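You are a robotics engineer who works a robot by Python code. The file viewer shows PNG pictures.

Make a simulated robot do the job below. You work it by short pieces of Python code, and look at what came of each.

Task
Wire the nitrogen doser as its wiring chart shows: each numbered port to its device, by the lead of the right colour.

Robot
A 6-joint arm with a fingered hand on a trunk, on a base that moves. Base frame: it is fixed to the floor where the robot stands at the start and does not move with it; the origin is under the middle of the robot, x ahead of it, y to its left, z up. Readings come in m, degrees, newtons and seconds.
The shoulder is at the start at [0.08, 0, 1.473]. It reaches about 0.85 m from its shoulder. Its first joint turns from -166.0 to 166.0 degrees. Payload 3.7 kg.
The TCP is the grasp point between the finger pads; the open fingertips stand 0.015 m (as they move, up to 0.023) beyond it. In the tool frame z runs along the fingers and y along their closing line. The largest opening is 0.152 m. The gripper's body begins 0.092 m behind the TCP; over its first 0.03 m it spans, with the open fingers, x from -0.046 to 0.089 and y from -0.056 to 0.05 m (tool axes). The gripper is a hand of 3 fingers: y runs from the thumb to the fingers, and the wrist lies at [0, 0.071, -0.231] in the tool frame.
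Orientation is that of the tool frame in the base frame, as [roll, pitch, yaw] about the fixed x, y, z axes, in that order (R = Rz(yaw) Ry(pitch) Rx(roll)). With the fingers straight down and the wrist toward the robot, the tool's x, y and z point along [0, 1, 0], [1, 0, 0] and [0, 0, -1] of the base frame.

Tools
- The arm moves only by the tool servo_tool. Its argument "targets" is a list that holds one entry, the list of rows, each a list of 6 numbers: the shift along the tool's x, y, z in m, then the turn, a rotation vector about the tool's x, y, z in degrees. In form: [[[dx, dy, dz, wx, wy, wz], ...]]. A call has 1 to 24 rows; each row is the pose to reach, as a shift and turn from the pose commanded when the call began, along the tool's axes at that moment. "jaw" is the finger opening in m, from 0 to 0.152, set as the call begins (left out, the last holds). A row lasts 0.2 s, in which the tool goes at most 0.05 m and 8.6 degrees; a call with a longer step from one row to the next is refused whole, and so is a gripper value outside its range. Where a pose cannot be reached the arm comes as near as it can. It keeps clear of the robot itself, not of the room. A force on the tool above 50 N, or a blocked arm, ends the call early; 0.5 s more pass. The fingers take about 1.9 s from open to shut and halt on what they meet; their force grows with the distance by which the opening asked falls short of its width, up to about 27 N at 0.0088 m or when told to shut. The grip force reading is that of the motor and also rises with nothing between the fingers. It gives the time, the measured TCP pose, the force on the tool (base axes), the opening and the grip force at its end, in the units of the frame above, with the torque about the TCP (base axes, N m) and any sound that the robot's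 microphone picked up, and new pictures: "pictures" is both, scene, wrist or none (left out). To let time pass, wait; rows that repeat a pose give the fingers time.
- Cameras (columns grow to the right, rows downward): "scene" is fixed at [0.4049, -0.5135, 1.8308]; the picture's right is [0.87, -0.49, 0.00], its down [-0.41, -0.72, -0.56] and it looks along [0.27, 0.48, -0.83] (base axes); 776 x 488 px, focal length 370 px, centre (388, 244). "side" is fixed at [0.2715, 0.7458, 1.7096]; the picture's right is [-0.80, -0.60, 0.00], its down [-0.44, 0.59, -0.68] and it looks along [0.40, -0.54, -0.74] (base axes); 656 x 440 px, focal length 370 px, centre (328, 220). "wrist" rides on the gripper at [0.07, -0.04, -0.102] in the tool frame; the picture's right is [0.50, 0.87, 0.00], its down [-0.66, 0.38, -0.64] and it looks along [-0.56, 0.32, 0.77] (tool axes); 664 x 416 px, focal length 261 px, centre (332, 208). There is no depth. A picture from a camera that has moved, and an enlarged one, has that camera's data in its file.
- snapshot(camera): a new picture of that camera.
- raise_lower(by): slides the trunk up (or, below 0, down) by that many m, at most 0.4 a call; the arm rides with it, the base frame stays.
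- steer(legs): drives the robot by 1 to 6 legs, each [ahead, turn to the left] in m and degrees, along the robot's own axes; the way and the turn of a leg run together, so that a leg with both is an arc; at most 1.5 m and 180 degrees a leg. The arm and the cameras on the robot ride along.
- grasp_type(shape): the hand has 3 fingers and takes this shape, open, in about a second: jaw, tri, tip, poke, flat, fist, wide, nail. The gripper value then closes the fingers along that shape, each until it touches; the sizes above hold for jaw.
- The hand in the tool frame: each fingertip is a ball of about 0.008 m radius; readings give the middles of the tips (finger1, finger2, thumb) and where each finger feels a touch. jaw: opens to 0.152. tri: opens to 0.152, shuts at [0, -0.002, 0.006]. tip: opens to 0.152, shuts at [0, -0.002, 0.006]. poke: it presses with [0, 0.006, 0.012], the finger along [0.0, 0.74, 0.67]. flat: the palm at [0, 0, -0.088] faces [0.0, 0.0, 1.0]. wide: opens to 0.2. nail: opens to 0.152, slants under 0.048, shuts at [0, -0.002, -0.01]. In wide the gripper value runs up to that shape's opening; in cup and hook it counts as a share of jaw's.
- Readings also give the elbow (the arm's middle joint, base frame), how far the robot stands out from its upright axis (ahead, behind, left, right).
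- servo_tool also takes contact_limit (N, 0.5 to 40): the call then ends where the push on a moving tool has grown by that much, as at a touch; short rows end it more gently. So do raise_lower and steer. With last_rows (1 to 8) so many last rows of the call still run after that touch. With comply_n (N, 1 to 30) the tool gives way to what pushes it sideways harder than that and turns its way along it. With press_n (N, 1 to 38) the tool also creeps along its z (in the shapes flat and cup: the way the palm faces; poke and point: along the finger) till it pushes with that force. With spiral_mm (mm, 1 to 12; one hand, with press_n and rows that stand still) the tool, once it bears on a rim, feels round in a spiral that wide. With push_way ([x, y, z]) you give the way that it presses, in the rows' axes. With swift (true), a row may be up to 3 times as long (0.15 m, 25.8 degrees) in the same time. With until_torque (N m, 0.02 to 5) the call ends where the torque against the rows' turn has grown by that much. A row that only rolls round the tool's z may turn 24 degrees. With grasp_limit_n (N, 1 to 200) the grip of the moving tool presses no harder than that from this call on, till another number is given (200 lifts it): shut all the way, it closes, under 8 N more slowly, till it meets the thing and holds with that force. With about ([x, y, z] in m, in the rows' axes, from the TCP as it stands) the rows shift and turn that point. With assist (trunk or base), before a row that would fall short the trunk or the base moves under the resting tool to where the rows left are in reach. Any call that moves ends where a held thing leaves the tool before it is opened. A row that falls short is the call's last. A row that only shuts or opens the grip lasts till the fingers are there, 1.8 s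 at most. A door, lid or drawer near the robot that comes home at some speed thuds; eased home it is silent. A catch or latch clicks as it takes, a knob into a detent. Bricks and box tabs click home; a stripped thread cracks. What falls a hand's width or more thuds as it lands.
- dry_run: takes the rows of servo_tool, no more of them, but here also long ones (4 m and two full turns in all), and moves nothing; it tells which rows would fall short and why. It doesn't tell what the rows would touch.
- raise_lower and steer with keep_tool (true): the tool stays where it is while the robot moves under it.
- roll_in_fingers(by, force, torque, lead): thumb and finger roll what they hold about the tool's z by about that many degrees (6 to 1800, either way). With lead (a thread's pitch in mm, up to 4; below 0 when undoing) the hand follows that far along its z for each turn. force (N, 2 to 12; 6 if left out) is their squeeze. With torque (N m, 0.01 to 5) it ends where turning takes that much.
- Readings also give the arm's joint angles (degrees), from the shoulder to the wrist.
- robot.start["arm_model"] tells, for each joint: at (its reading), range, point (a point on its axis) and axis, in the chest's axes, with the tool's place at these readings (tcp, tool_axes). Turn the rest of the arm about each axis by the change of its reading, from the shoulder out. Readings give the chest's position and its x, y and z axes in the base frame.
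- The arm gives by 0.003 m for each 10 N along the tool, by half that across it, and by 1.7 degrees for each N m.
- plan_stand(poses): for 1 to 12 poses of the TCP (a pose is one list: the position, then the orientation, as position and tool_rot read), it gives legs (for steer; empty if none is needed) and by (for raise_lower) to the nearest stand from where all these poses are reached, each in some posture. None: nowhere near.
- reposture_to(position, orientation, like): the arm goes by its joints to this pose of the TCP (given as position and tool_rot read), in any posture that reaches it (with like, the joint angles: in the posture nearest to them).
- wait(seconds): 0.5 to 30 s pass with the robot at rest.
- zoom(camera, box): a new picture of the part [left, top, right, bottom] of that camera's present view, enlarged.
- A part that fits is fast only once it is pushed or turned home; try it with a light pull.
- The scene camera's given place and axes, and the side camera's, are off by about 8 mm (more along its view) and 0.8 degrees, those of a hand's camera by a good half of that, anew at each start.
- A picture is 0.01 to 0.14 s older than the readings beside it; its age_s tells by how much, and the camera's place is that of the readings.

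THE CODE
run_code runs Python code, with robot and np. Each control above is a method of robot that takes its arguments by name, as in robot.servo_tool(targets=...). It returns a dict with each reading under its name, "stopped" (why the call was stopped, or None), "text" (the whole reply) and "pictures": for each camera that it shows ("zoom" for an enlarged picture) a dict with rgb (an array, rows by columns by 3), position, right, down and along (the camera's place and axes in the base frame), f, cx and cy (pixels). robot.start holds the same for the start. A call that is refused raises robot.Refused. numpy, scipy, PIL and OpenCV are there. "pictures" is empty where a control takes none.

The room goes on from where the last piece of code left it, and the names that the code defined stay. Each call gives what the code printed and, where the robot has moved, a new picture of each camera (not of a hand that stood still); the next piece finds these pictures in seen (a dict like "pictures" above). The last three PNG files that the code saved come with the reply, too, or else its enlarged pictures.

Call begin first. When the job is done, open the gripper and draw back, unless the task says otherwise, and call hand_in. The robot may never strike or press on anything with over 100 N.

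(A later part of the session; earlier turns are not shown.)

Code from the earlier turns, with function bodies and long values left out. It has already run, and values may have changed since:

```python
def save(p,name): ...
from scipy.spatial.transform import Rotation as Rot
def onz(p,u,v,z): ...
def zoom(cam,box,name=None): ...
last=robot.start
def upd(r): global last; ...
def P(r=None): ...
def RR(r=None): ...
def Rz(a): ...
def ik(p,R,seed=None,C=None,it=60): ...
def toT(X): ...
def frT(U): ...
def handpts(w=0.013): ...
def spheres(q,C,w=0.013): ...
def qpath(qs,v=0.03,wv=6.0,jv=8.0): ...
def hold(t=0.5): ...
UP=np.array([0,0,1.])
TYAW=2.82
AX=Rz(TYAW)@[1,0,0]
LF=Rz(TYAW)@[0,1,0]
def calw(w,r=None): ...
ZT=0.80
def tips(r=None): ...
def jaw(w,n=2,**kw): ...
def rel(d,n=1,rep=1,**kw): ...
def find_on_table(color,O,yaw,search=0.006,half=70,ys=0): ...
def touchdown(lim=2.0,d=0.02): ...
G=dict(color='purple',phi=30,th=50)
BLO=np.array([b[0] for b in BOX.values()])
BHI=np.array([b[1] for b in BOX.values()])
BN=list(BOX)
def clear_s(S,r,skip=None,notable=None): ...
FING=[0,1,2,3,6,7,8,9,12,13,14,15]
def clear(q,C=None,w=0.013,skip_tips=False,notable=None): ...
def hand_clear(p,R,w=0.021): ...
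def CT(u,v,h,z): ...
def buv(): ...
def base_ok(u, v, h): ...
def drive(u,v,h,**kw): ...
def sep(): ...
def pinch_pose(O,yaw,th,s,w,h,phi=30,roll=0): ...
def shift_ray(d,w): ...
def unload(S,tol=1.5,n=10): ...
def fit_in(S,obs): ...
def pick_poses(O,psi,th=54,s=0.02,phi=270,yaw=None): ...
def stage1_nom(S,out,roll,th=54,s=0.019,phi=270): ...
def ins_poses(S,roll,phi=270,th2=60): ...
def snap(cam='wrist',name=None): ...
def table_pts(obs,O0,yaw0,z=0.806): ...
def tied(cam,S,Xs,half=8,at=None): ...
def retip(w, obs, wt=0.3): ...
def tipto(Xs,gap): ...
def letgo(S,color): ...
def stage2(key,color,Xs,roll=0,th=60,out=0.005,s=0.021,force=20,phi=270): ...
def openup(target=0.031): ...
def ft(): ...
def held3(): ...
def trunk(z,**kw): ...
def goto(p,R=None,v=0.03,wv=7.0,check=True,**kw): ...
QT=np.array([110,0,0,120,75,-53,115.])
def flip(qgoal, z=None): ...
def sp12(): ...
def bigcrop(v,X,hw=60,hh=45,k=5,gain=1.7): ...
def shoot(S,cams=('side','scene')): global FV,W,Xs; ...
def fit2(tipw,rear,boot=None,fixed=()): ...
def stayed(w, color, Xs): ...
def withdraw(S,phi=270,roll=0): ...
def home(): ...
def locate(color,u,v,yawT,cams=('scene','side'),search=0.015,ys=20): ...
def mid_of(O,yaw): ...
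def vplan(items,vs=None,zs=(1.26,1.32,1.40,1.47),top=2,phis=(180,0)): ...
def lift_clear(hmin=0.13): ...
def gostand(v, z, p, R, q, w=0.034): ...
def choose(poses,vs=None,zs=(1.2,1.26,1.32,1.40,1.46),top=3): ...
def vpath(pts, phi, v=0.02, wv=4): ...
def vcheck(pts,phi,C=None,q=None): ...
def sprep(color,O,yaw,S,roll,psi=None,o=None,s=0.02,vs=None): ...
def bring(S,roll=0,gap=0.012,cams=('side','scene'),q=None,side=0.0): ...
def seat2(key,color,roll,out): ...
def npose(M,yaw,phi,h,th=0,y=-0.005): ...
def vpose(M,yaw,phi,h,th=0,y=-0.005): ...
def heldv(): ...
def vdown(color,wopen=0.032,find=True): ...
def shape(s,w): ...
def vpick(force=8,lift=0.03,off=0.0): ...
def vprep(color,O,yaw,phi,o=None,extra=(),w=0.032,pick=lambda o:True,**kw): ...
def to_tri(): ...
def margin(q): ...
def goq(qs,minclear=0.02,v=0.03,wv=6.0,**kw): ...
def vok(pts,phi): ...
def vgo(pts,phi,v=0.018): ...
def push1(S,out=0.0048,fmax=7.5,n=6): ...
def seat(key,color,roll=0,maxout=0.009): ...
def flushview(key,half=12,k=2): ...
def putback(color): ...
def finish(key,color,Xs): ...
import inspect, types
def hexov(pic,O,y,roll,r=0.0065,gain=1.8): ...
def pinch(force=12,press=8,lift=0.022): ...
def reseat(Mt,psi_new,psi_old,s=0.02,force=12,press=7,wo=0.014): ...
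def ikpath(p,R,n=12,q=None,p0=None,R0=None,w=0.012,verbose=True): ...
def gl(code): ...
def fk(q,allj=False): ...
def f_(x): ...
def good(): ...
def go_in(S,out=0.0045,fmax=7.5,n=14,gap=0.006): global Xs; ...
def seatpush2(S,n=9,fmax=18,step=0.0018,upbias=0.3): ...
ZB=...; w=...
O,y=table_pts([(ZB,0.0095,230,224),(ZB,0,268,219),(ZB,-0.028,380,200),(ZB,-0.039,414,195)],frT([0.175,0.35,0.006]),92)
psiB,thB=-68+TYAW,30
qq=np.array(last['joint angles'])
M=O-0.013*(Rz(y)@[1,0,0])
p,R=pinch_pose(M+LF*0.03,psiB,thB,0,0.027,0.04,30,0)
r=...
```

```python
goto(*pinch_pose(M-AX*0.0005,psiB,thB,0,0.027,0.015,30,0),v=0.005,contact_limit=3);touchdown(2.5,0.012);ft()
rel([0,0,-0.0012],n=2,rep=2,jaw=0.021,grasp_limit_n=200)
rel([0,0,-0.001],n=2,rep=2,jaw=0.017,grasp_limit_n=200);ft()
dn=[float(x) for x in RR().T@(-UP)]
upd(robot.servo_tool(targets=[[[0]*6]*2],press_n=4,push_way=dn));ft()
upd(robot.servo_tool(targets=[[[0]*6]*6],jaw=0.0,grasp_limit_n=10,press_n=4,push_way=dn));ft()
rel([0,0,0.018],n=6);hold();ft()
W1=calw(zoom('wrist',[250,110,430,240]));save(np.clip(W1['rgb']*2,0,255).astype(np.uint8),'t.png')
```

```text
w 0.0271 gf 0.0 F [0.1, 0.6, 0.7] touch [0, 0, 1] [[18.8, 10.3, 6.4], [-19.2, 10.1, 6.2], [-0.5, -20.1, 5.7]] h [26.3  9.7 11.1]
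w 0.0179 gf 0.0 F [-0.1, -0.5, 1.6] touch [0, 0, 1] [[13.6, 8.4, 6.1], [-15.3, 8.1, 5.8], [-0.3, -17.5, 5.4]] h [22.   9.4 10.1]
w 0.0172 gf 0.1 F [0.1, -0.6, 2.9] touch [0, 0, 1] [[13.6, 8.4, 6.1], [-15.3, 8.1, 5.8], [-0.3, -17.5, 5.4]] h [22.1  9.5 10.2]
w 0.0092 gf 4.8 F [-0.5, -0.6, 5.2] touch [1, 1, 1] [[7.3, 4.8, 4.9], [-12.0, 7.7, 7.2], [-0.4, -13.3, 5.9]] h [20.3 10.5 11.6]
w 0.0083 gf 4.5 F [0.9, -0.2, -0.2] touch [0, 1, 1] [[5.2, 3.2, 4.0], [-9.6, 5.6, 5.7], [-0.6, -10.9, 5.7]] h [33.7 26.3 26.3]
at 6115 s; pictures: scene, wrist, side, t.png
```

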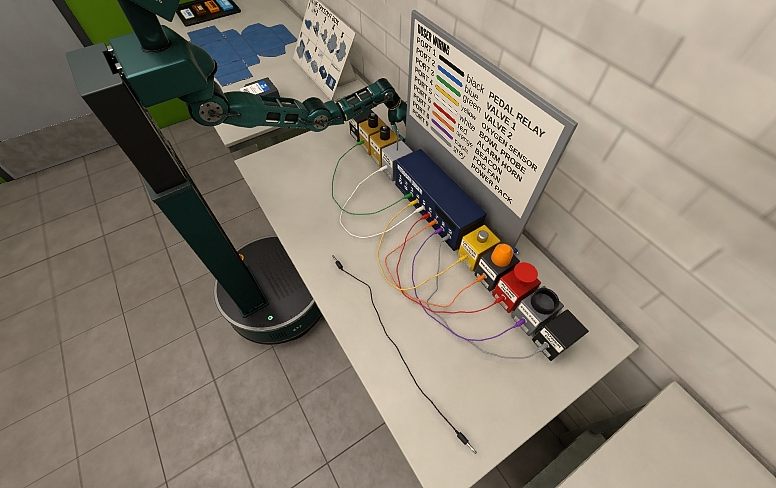

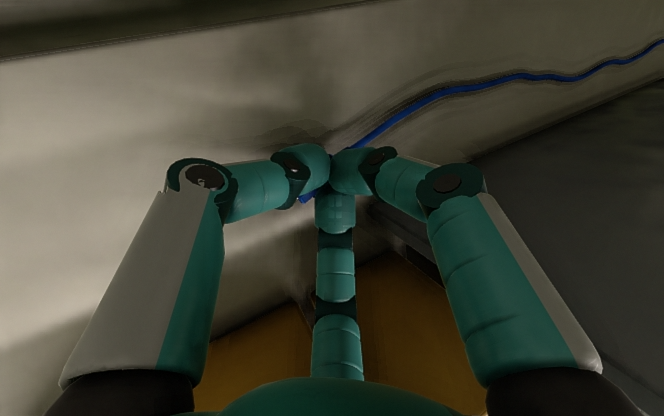

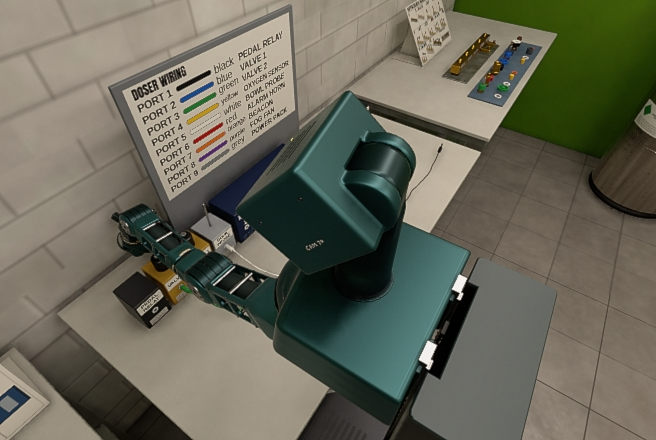

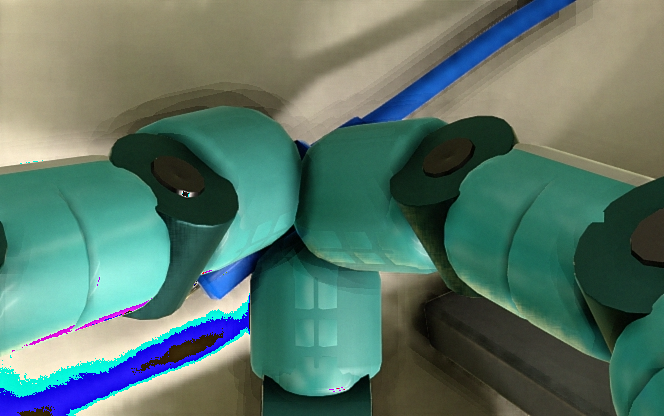

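```python
p=P()+LF*0.13-AX*0.002-UP*0.004;ikpath(p,RR(),w=0.012)
r=goto(p,v=0.006,contact_limit=3);hold();ft()
W1=calw(zoom('wrist',[250,110,430,240]));save(np.clip(W1['rgb']*1.6,0,255).astype(np.uint8),'t.png')
```

```text
[ -8.  59.   0.  36.   1. -60. 128.] clear 0.006 margin 34 err 0.0000
STOPPED stopped in row 3: the held thing left the tool; the commanded pose is now the measured one
w 0.0001 gf 10.3 F [0.6, -0.8, -0.4] touch None [[5.3, 3.7, 7.4], [-6.3, 4.2, 7.1], [0.1, -7.0, 7.1]] h [31.  26.3 26.4]
at 6116 s; pictures: scene, wrist, side, t.png
```

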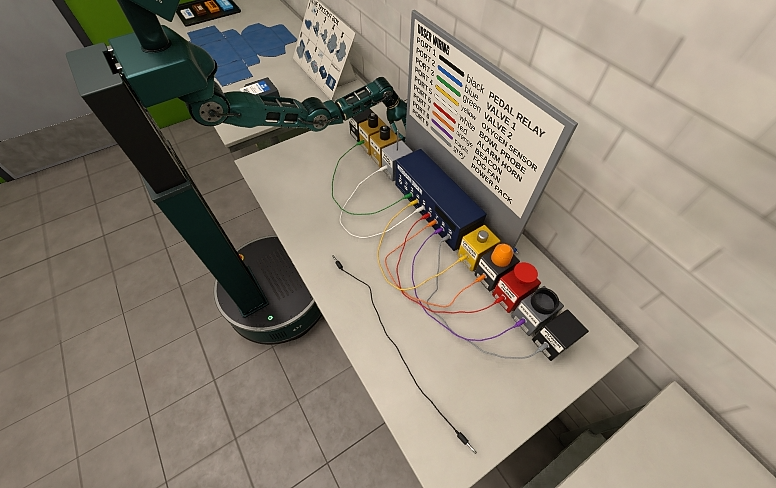

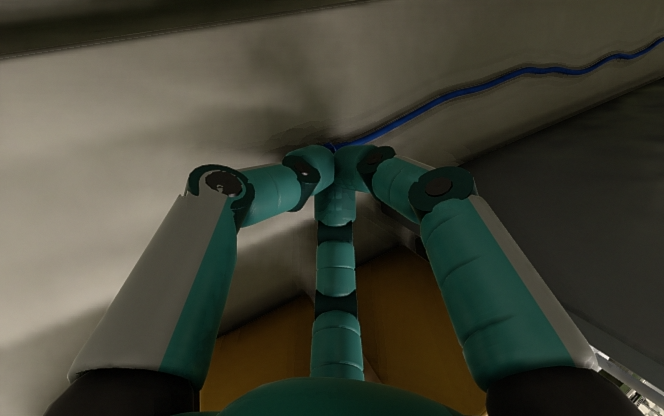

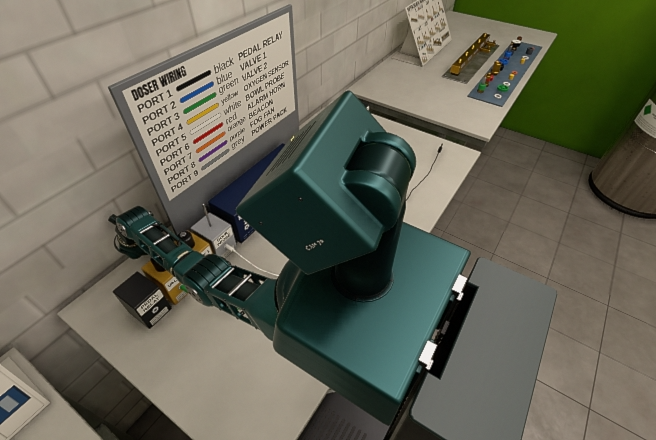

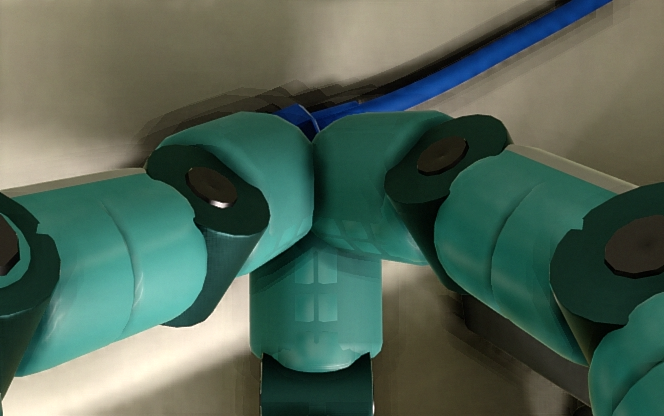

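```python
jaw(0.027,4,grasp_limit_n=200);hold()
O,y,sc_,im=find_on_table('blue',O+LF*0.008,y,search=0.012,ys=25);print(toT(O).round(4),y,sc_);save(np.clip(im*1.6,0,255).astype(np.uint8),'t.png')
```

```text
[0.1806 0.3575 0.006 ] 96.5151322517103 0.367396673235871
at 6119 s; pictures: scene, wrist, side, t.png
```

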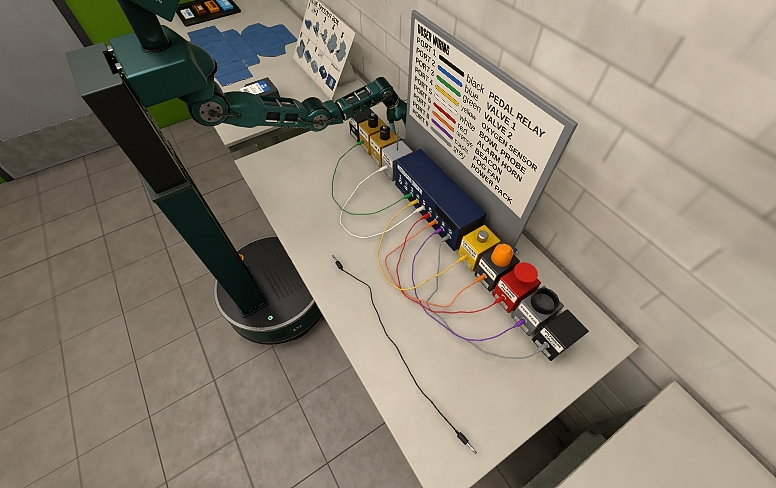

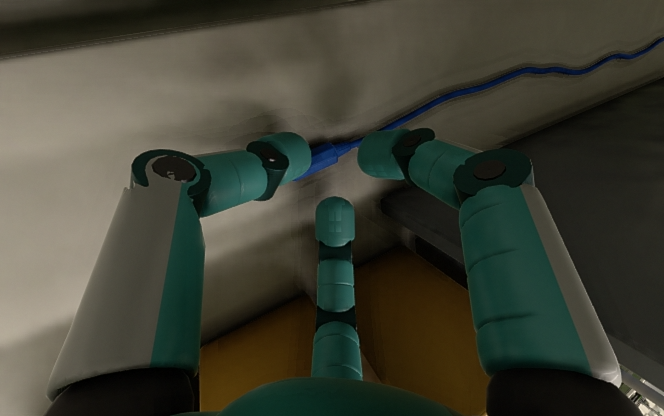

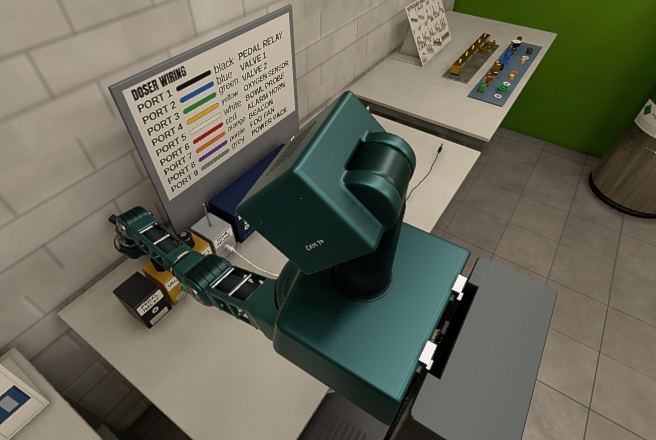

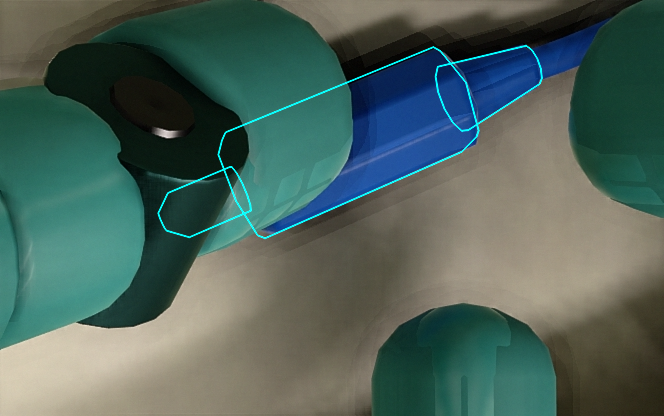

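```python
psiB,thB=-66+TYAW,32
M=O-0.018*(Rz(y)@[1,0,0])-AX*0.004
p,R=pinch_pose(M,psiB,thB,0,0.032,0.008,30,0);print(hand_clear(p,R,0.032));ikpath(p,R,w=0.032)
jaw(0.032,3,grasp_limit_n=200)
goto(*pinch_pose(M,psiB,thB,0,0.032,0.024,30,0),v=0.004,wv=1.5,contact_limit=3)
goto(*pinch_pose(M,psiB,thB,0,0.032,0.015,30,0),v=0.005,contact_limit=3);touchdown(2.5,0.012);ft()
rel([0,0,-0.0012],n=2,rep=2,jaw=0.024,grasp_limit_n=200)
rel([0,0,-0.001],n=2,rep=2,jaw=0.018,grasp_limit_n=200);ft()
dn=[float(x) for x in RR().T@(-UP)]
upd(robot.servo_tool(targets=[[[0]*6]*8],jaw=0.0,grasp_limit_n=6,press_n=2,push_way=dn));ft()
d=RR().T@(LF*0.04-AX*0.003)
upd(robot.servo_tool(targets=[[[*(d*(k+1)/10).tolist(),0,0,0] for k in range(10)]],press_n=1.5,push_way=dn));ft();print(last['stopped'],toT(tips().mean(0)))
W1=calw(zoom('wrist',[250,110,430,240]));save(np.clip(W1['rgb']*1.6,0,255).astype(np.uint8),'t.png')
```

```text
(0.0048, 'wall', 19)
[  5.  58.   0.  36.   9. -60. 111.] clear 0.005 margin 34 err 0.0000
w 0.0319 gf 0.1 F [1.0, -0.2, 1.4] touch [0, 0, 1] [[21.1, 12.0, 5.7], [-21.8, 12.1, 5.2], [0.2, -23.8, 6.0]] h [29.9 10.5 10.8]
w 0.0156 gf 1.3 F [0.1, 0.4, 2.9] touch [0, 1, 1] [[10.7, 6.2, 4.2], [-11.2, 6.1, 5.3], [0.4, -13.9, 5.5]] h [24.4 13.3 13.4]
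w 0.0157 gf 5.8 F [-0.1, 1.2, 2.8] touch [0, 1, 1] [[9.9, 6.1, 3.5], [-10.3, 6.1, 4.8], [0.4, -13.9, 5.5]] h [23.4 12.9 12.1]
w 0.0146 gf 5.6 F [0.3, -1.2, 1.3] touch [0, 1, 1] [[6.1, 3.8, 2.5], [-9.7, 5.7, 4.3], [0.4, -13.9, 5.5]] h [21.  12.6 11.2]
None [0.1801 0.3726 0.015 ]
at 6131 s; pictures: scene, wrist, side, t.png
```

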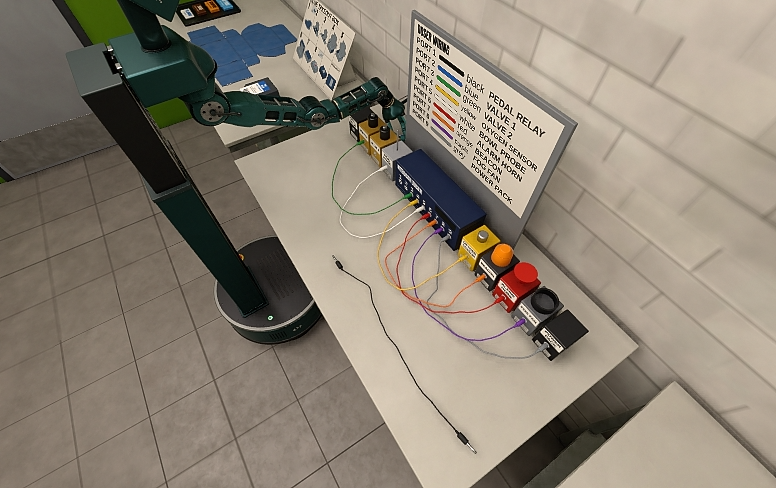

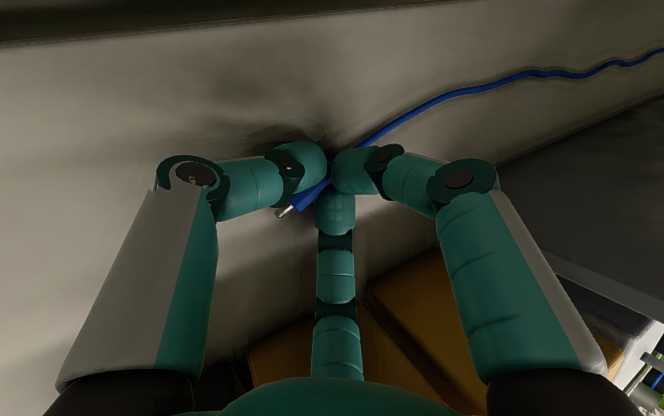

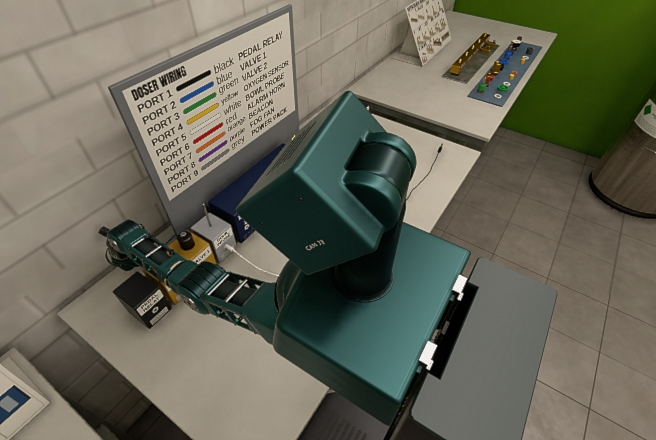

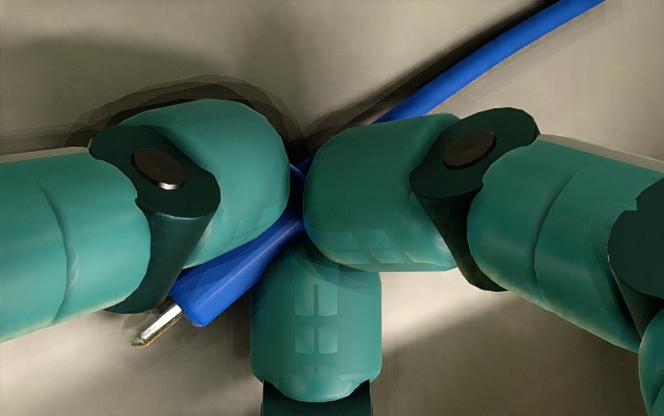

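```python
pc=seen['scene']
print([toT(onz(pc,u_,v_,ZT)).round(3).tolist() for u_,v_ in ((331,100),(294,57),(362,94),(226,146),(262,105))])
def dragv(d,n=None):
    dn=[float(x) for x in RR().T@(-UP)];t=RR().T@d;n=n or int(np.ceil(np.linalg.norm(d)/0.005))
    upd(robot.servo_tool(targets=[[[*(t*(k+1)/n).tolist(),0,0,0] for k in range(n)]],press_n=1.5,push_way=dn));ft();print(last['stopped'],toT(tips().mean(0)).round(3))
d=LF*0.09-AX*0.005;q1,wst=ikpath(P()+d,RR(),w=0.015)
if wst[0]>0.003 and wst[2]<2e-4: dragv(d)
W1=calw(zoom('wrist',[250,110,430,240]));save(np.clip(W1['rgb']*1.6,0,255).astype(np.uint8),'t.png')
```

```text
[[0.013, 0.761, 0.0], [0.018, 1.177, 0.0], [0.154, 0.724, 0.0], [-0.49, 0.718, 0.0], [-0.265, 0.894, 0.0]]
[ -8.  58.   0.  37.   1. -59. 126.] clear 0.001 margin 35 err 0.0000
at 6131 s; pictures: t.png
```

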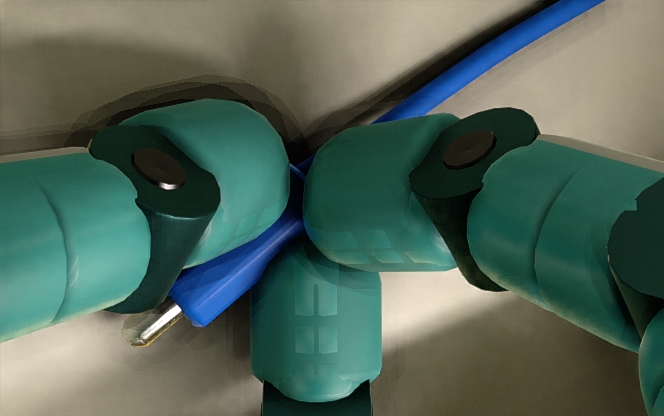

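```python
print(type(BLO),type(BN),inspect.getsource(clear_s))
if 'card' not in BN:
    BN=list(BN)+['card'];BLO=np.vstack([BLO,[0.0,0.75,0.0]]);BHI=np.vstack([BHI,[0.22,1.2,0.33]])
print(clear(np.array(last['joint angles']),None,0.015,skip_tips=True,notable=FING),toT(P()))
dragv(-AX*0.007+LF*0.01,n=4)
print(clear(np.array(last['joint angles']),None,0.015,skip_tips=True,notable=FING),toT(P()))
d=LF*0.085;q1,wst=ikpath(P()+d,RR(),w=0.015)
if wst[0]>0.003 and wst[2]<2e-4: dragv(d)
print(clear(np.array(last['joint angles']),None,0.015,skip_tips=True,notable=FING),toT(P()))
W1=calw(zoom('wrist',[250,110,430,240]));save(np.clip(W1['rgb']*1.6,0,255).astype(np.uint8),'t.png')
```

```text
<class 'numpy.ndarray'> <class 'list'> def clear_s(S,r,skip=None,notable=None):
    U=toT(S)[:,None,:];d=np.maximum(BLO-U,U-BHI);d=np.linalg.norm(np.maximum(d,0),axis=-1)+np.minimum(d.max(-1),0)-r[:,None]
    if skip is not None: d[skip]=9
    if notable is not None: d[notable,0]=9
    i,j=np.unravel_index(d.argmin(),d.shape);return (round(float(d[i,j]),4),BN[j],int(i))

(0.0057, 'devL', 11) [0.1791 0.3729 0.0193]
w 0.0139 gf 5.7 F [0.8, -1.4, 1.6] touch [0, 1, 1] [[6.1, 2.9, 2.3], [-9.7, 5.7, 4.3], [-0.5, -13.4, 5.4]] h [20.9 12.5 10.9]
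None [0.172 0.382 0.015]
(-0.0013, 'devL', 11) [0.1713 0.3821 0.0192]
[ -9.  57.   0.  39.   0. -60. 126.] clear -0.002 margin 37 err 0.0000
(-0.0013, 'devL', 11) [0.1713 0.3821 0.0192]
at 6132 s; pictures: scene, wrist, side, t.png
```

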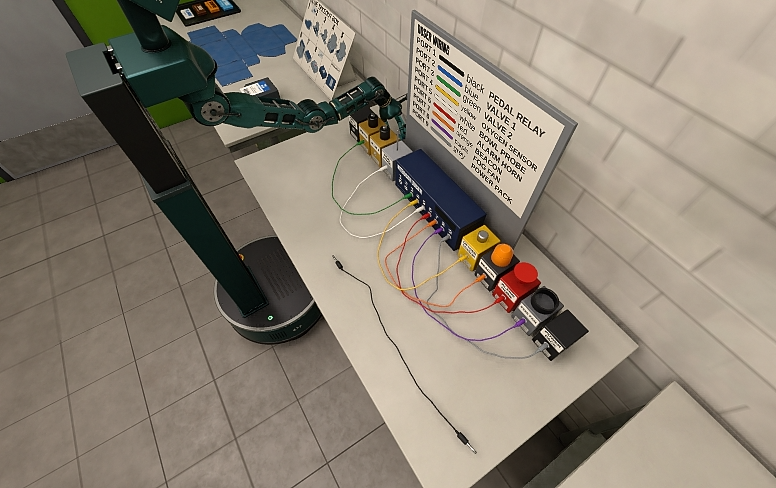

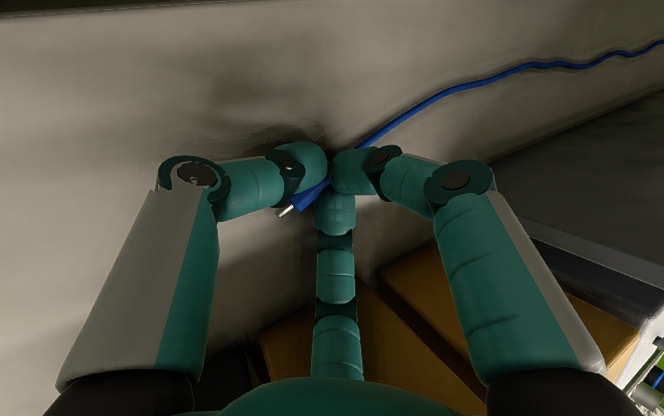

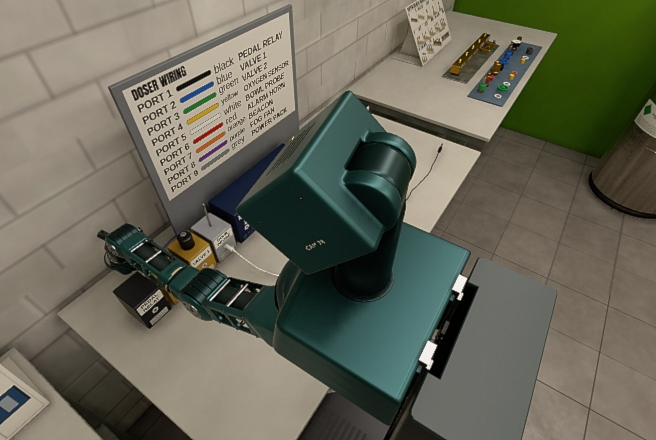

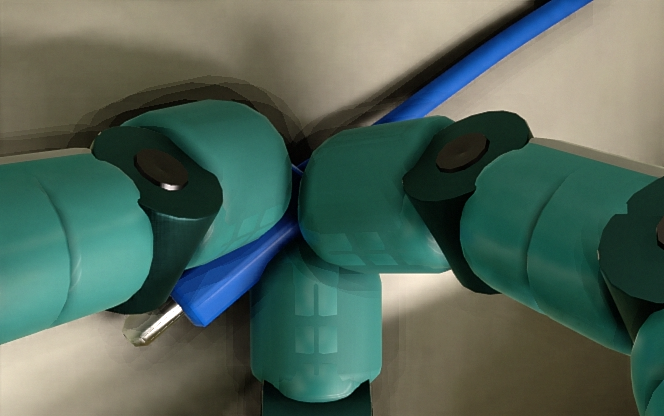

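```python
dragv(AX*0.007,n=3);print(clear(np.array(last['joint angles']),None,0.015,skip_tips=True,notable=FING),toT(P()))
d=LF*0.10;q1,wst=ikpath(P()+d,RR(),w=0.015)
if wst[0]>0.003 and wst[2]<2e-4: dragv(d)
print(clear(np.array(last['joint angles']),None,0.015,skip_tips=True,notable=FING),toT(P()))
W1=calw(zoom('wrist',[250,110,430,240]));save(np.clip(W1['rgb']*1.6,0,255).astype(np.uint8),'t.png')
```

```text
w 0.0139 gf 6.2 F [-0.5, 0.4, 2.1] touch [0, 1, 1] [[6.1, 2.9, 2.3], [-9.7, 5.7, 4.3], [-0.5, -13.4, 5.4]] h [20.7 12.4 10.8]
None [0.18  0.383 0.015]
(0.0058, 'devL', 11) [0.1796 0.3835 0.0191]
[-10.  63.   0.  25.  -1. -53. 128.] clear 0.007 margin 23 err 0.0000
w 0.0138 gf 5.4 F [1.4, -1.1, 2.6] touch [0, 1, 1] [[6.1, 2.9, 2.3], [-9.7, 5.7, 4.3], [-0.5, -13.4, 5.4]] h [20.9 12.6 11. ]
None [0.18  0.483 0.015]
(0.0078, 'wall', 19) [0.1793 0.4831 0.0193]
at 6137 s; pictures: scene, wrist, side, t.png
```

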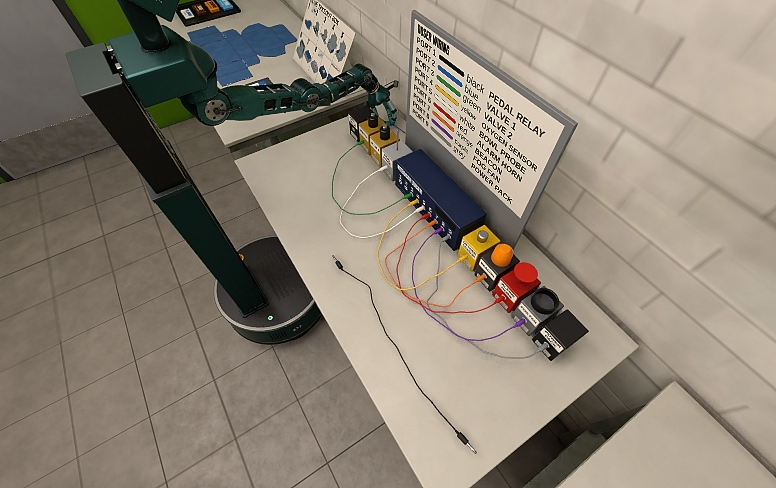

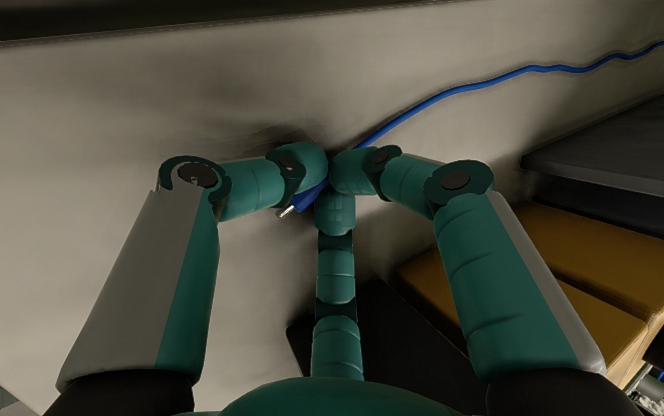

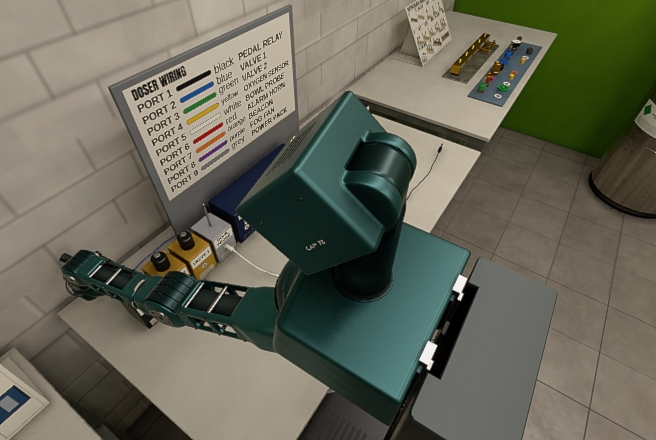

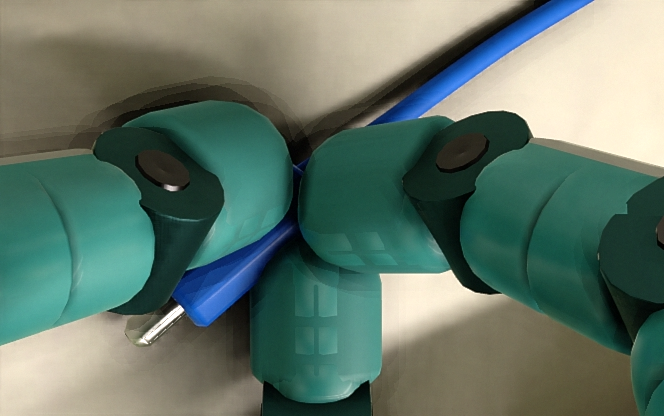

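```python
midT=RR().T@(tips()[1:].mean(0)-P());hB=tips()[1:,2].mean()-ZT;R_B=RR().copy();print(midT,hB,toT(tips()[1:].mean(0)))
def dpose(u,v,dpsi): R=Rz(dpsi)@R_B;return frT([u,v,hB])-R@midT,R
WP=[(0.172,0.525,8),(0.15,0.565,22),(0.115,0.592,38),(0.07,0.602,52),(0.0,0.602,60),(-0.07,0.598,60),(-0.14,0.585,60)]
for z in (1.2,1.25):
    qq=np.array(last['joint angles']);C=CT(*buv(),z);print(z)
    for wp in WP:
        p,R=dpose(*wp);qq,e=ik(p,R,qq,C);print(wp,qq.round().tolist(),round(e,4),round(margin(qq)),clear(qq,C,0.015,skip_tips=True,notable=FING))
```

```text
[-0.0051 -0.0039  0.0049] 0.01182615424275113 [0.1789 0.486  0.0118]
1.2
(0.172, 0.525, 8) [-13.0, 58.0, 0.0, 36.0, 3.0, -59.0, 122.0] 0.0 34 (0.0093, 'devL', 8)
(0.15, 0.565, 22) [-15.0, 50.0, 0.0, 53.0, 10.0, -69.0, 110.0] 0.0 46 (0.0147, 'devL', 8)
(0.115, 0.592, 38) [-16.0, 42.0, 0.0, 69.0, 18.0, -80.0, 97.0] 0.0 35 (0.0254, 'devL', 8)
(0.07, 0.602, 52) [-16.0, 35.0, 0.0, 83.0, 24.0, -92.0, 88.0] 0.0 23 (0.0228, 'devL', 8)
(0.0, 0.602, 60) [-16.0, 25.0, 0.0, 102.0, 28.0, -102.0, 86.0] 0.0 13 (0.0353, 'table', 26)
(-0.07, 0.598, 60) [-19.0, 15.0, 0.0, 118.0, 28.0, -106.0, 91.0] 0.0 9 (0.0101, 'table', 26)
(-0.14, 0.585, 60) [-22.0, 5.0, 0.0, 132.0, 27.0, -110.0, 95.0] 0.0 5 (-0.0064, 'table', 26)
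1.25
(0.172, 0.525, 8) [-13.0, 73.0, 0.0, 2.0, 4.0, -28.0, 119.0] 0.0047 0 (-0.004, 'wall', 19)
(0.15, 0.565, 22) [-16.0, 81.0, 0.0, 2.0, 16.0, -28.0, 101.0] 0.2365 0 (-0.0167, 'wall', 14)
(0.115, 0.592, 38) [-17.0, 89.0, 0.0, 2.0, 26.0, -38.0, 82.0] 0.3383 0 (-0.0281, 'wall', 2)
(0.07, 0.602, 52) [-15.0, 94.0, 0.0, 2.0, 32.0, -54.0, 66.0] 0.3857 0 (-0.0206, 'wall', 2)
(0.0, 0.602, 60) [-15.0, 98.0, 0.0, 2.0, 32.0, -69.0, 61.0] 0.4243 0 (0.0056, 'wall', 2)
(-0.07, 0.598, 60) [-18.0, 102.0, 0.0, 2.0, 28.0, -77.0, 70.0] 0.4559 0 (0.0383, 'wall', 2)
(-0.14, 0.585, 60) [-21.0, 104.0, 0.0, 2.0, 26.0, -84.0, 78.0] 0.4842 0 (0.0621, 'card', 14)
at 6137 s; pictures: none, as the robot has not moved
```

```python
def dragto(wp):
    p,R=dpose(*wp);p[2]=P()[2]
    dn=[float(x) for x in RR().T@(-UP)];n=int(np.ceil(max(np.linalg.norm(p-P())/0.005,np.degrees(np.linalg.norm(Rot.from_matrix(RR().T@R).as_rotvec()))/1.5)))
    t=RR().T@(p-P());rv=np.degrees(Rot.from_matrix(RR().T@R).as_rotvec());assert n<=24
    upd(robot.servo_tool(targets=[[[*(t*(k+1)/n).tolist(),*(rv*(k+1)/n).tolist()] for k in range(n)]],press_n=1.5,push_way=dn));ft();print(last['stopped'],toT(tips()[1:].mean(0)).round(3))
    return not last['stopped'] and last['gripper_width']>0.009 and np.linalg.norm(last['contact_force'])<6
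for wp in WP[:5]:
    if not dragto(wp): break
```

```text
w 0.0133 gf 5.6 F [-0.2, -0.5, 2.7] touch [0, 1, 1] [[6.1, 2.9, 2.3], [-9.1, 4.9, 3.5], [-0.5, -13.4, 5.4]] h [22.3 14.6 12.4]
None [0.173 0.526 0.014]
w 0.0133 gf 5.8 F [-0.6, -0.3, 2.3] touch [0, 1, 1] [[6.1, 2.9, 2.3], [-9.1, 4.9, 3.5], [-0.5, -13.4, 5.4]] h [22.1 14.6 12.2]
None [0.148 0.564 0.013]
w 0.0132 gf 5.9 F [0.2, -1.1, 2.6] touch [0, 1, 1] [[6.1, 2.9, 2.3], [-9.1, 4.9, 3.5], [-0.5, -13.4, 5.4]] h [21.3 13.7 11.3]
None [0.116 0.592 0.012]
w 0.0105 gf 5.1 F [-0.3, -0.2, 2.0] touch [0, 1, 1] [[5.8, 3.9, 2.0], [-10.5, 5.8, 4.6], [-0.1, -12.7, 6.2]] h [23.4 14.1 12.9]
None [0.07  0.603 0.013]
w 0.0119 gf 3.8 F [1.0, -0.8, 2.3] touch [0, 1, 1] [[8.3, 4.2, 2.7], [-9.0, 5.5, 5.3], [-0.1, -13.2, 5.2]] h [23.5 13.6 12.9]
None [0.002 0.602 0.013]
at 6151 s; pictures: scene, wrist, side
```

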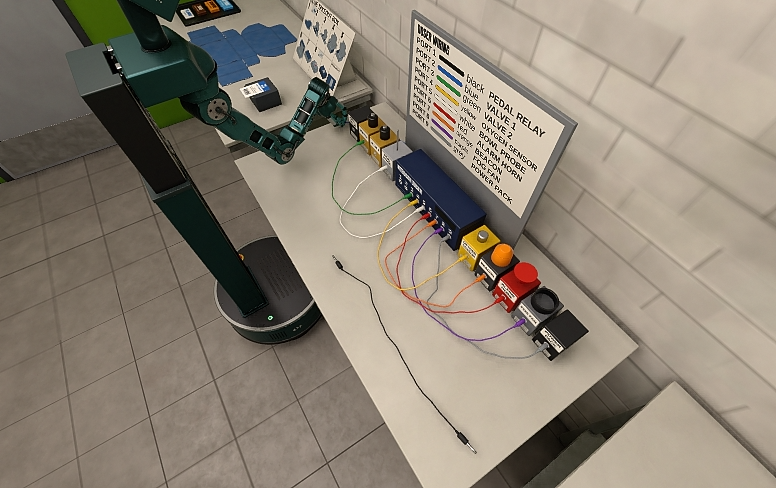

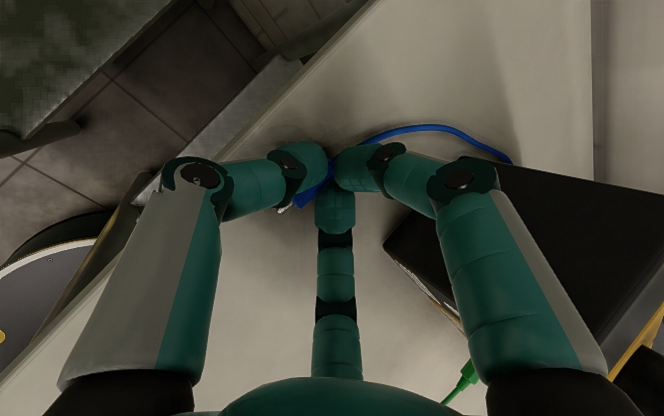

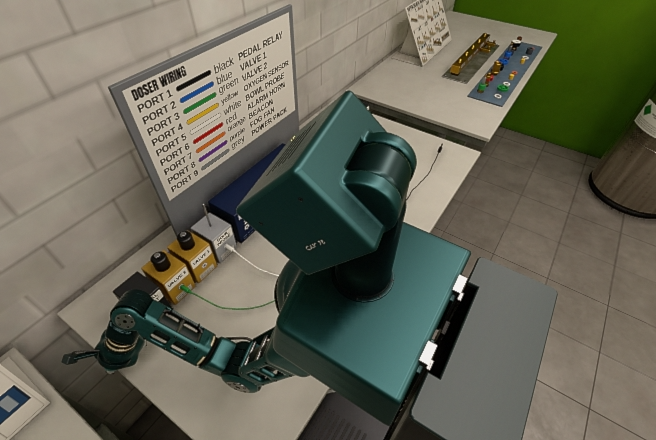

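```python
trunk(1.34,keep_tool=True,contact_limit=6);ft()
qq=np.array(last['joint angles']);WP2=[(-0.07,0.595,60),(-0.14,0.58,60),(-0.2,0.555,66)];okk=True
for wp in WP2:
    qq,e=ik(*dpose(*wp),qq);c=clear(qq,None,0.015,skip_tips=True,notable=FING);print(wp,qq.round().tolist(),round(e,4),round(margin(qq)),c);okk&=(e<2e-4 and c[0]>0.015 and margin(qq)>3)
if okk:
    for wp in WP2:
        if not dragto(wp): break
```

```text
w 0.0118 gf 6.0 F [0.1, -0.4, 0.5] touch [0, 1, 1] [[4.8, 3.2, 2.2], [-10.3, 5.4, 5.7], [-0.5, -12.4, 6.0]] h [21.8 12.4 12. ]
(-0.07, 0.595, 60) [-19.0, 7.0, 0.0, 97.0, 27.0, -81.0, 77.0] 0.0 34 (0.0522, 'tableL', 14)
(-0.14, 0.58, 60) [-21.0, -5.0, 0.0, 111.0, 26.0, -81.0, 80.0] 0.0 34 (0.0656, 'tableL', 14)
(-0.2, 0.555, 66) [-17.0, -16.0, 0.0, 120.0, 30.0, -85.0, 71.0] 0.0 27 (0.077, 'table', 10)
w 0.0118 gf 6.0 F [0.9, 0.2, 1.5] touch [0, 1, 1] [[4.8, 3.2, 2.2], [-10.3, 5.4, 5.7], [-0.5, -12.4, 6.0]] h [22.3 12.9 12.5]
None [-0.071  0.593  0.013]
w 0.0114 gf 5.6 F [0.9, 0.5, 0.6] touch [0, 1, 1] [[4.8, 3.2, 2.2], [-10.3, 5.4, 5.7], [-0.5, -12.4, 6.0]] h [23.2 13.8 13.5]
None [-0.139  0.578  0.014]
w 0.012 gf 5.7 F [0.6, 0.0, 1.1] touch [0, 1, 1] [[4.8, 3.2, 2.2], [-9.7, 4.9, 4.2], [0.5, -11.3, 4.6]] h [22.9 14.9 15.1]
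None [-0.2    0.555  0.015]
at 6170 s; pictures: scene, wrist, side
```

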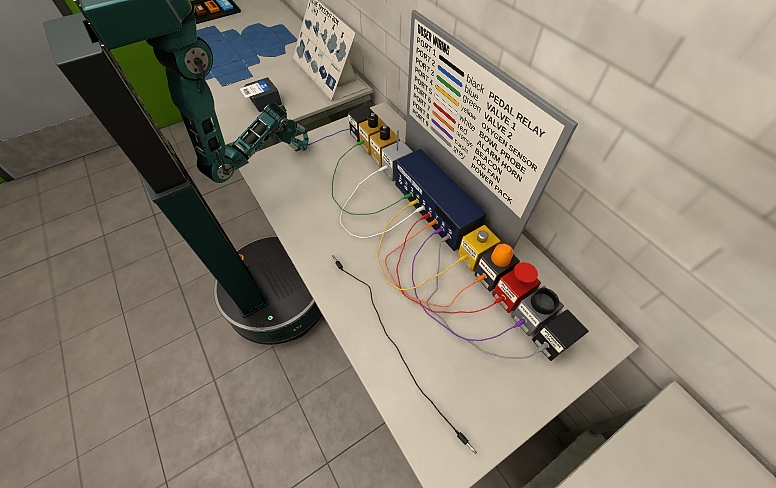

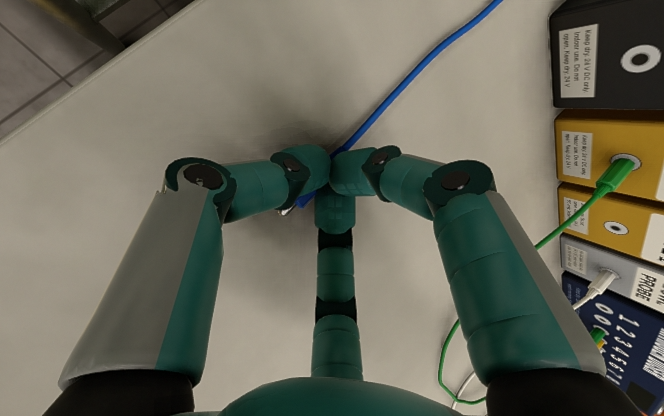

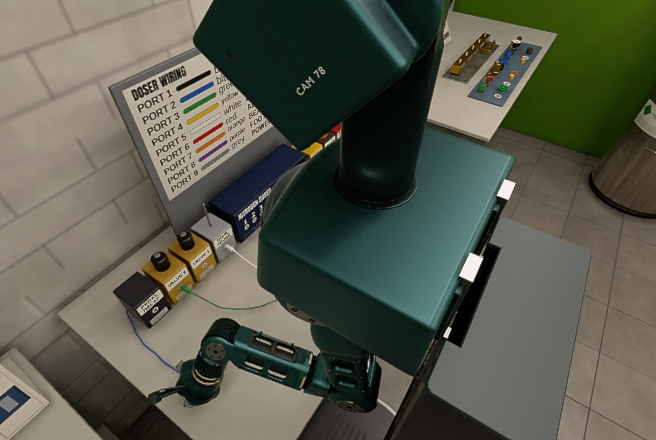

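```python
M0=tips()[1:].mean(0);M0[2]=0.806
rel([0,0,0.002],n=2,rep=3,jaw=0.03,grasp_limit_n=200);hold();rel([0,0,0.02],n=3);hold()
O,y,sc_,im=find_on_table('blue',M0+0.02*(Rz(188)@[1,0,0]),188,search=0.012,ys=30);print(toT(O).round(4),y,sc_);save(im,'t.png')
rel([0,0,0.08],n=5);trunk(1.45)
r=upd(robot.steer(legs=[[float(-0.665-buv()[0]),0]]));print(buv(),r['stopped'])
print(min((clear(x,None,0.03) for x in qpath([np.array([-15,0,0,120,40,-70,90.]),QT])),key=lambda c:c[0]))
```

```text
[-0.2153  0.5555  0.006 ] 186.0490199097826 0.3458098553340189
[-0.6684  0.4225  1.78  ] None
(0.1676, 'valve2top', 0)
at 6180 s; pictures: scene, wrist, side, t.png
```

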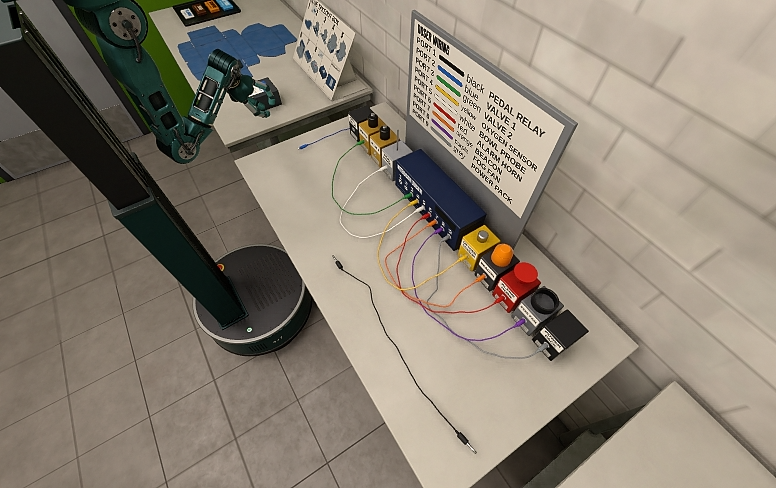

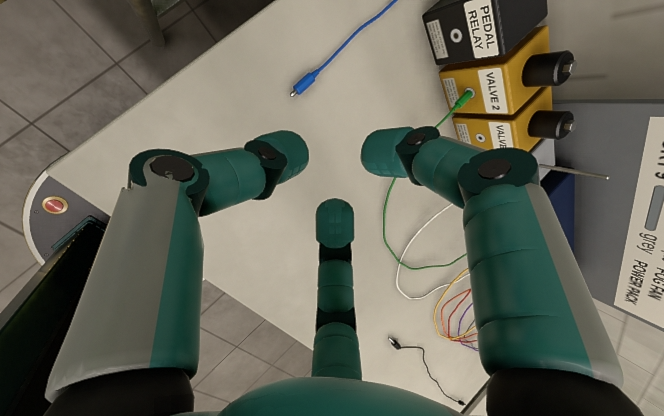

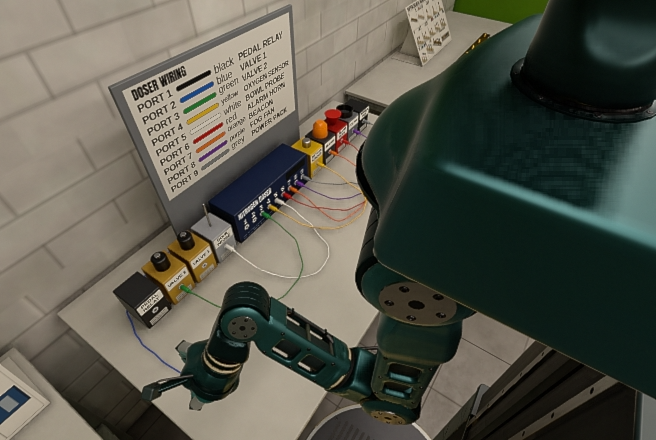

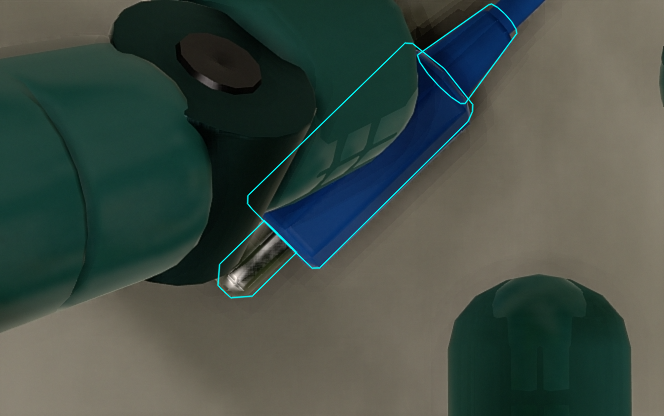

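```python
a=robot.snapshot(camera='scene')['pictures']['scene'];b=robot.snapshot(camera='side')['pictures']['side']
save(a['rgb'],'a.png');save(b['rgb'],'b.png')
print(QT,last['joint angles'],buv())
```

```text
[110.   0.   0. 120.  75. -53. 115.] [-17.8, -9.1, 0.0, 138.7, 30.4, -106.0, 83.9] [-0.6684  0.4225  1.78  ]
at 6180 s; pictures: a.png, b.png
```

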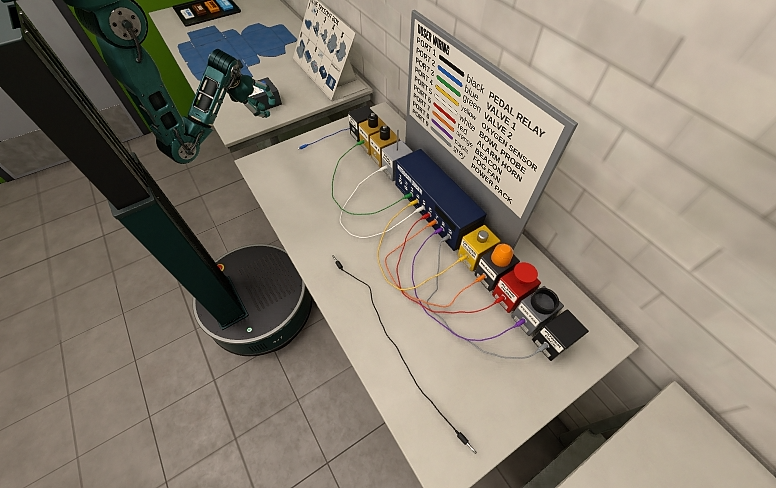

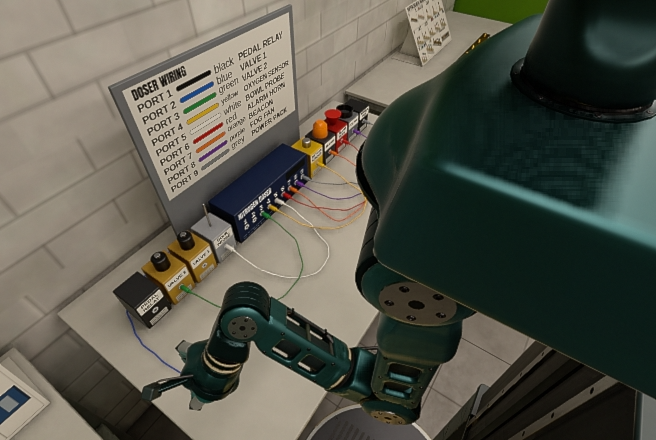

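```python
goq([np.array([-15,0,0,120,40,-70,90.]),QT],v=0.04,wv=8);print(last['joint angles'],toT(P()),last['stopped'])
q=np.array(last['joint angles'])
for h in np.linspace(0,90,7):
    C=CT(buv()[0],buv()[1],h,last['chest position'][2]);print(h,clear(q,C,0.035),base_ok(buv()[0],buv()[1],h))
```

```text
[109.9, 0.0, 0.0, 120.0, 75.1, -53.0, 114.6] [-0.559  -0.0433  0.3467] None
0.0 (0.2664, 'table', 26) True
15.0 (0.264, 'table', 26) True
30.0 (0.2636, 'table', 26) True
45.0 (0.2651, 'table', 26) True
60.0 (0.2686, 'table', 26) True
75.0 (0.2665, 'valve2top', 0) True
90.0 (0.2762, 'valve2top', 0) True
at 6186 s; pictures: scene, wrist, side
```

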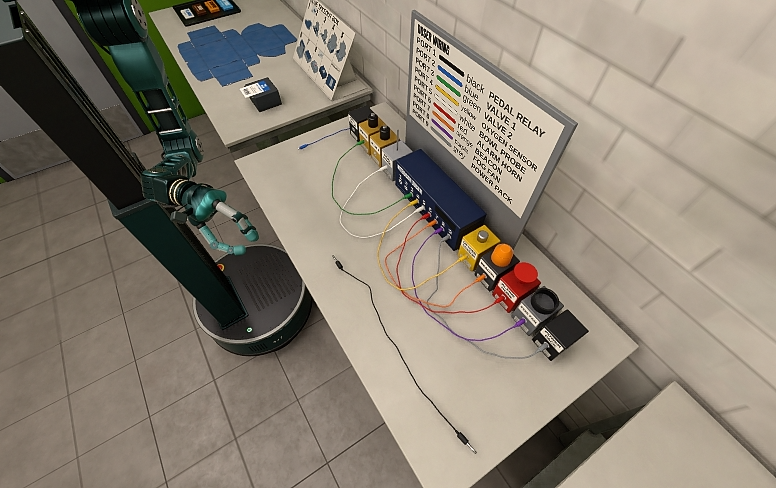

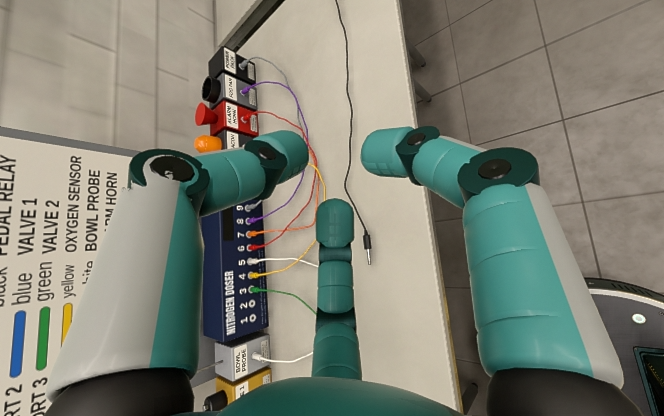

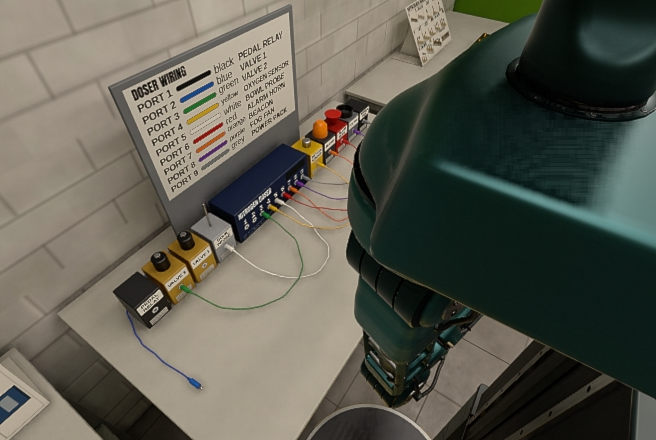

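```python
drive(-0.665,0.30,90)
```

```text
base [-0.663  0.299 90.88 ]
at 6192 s; pictures: scene, wrist, side
```

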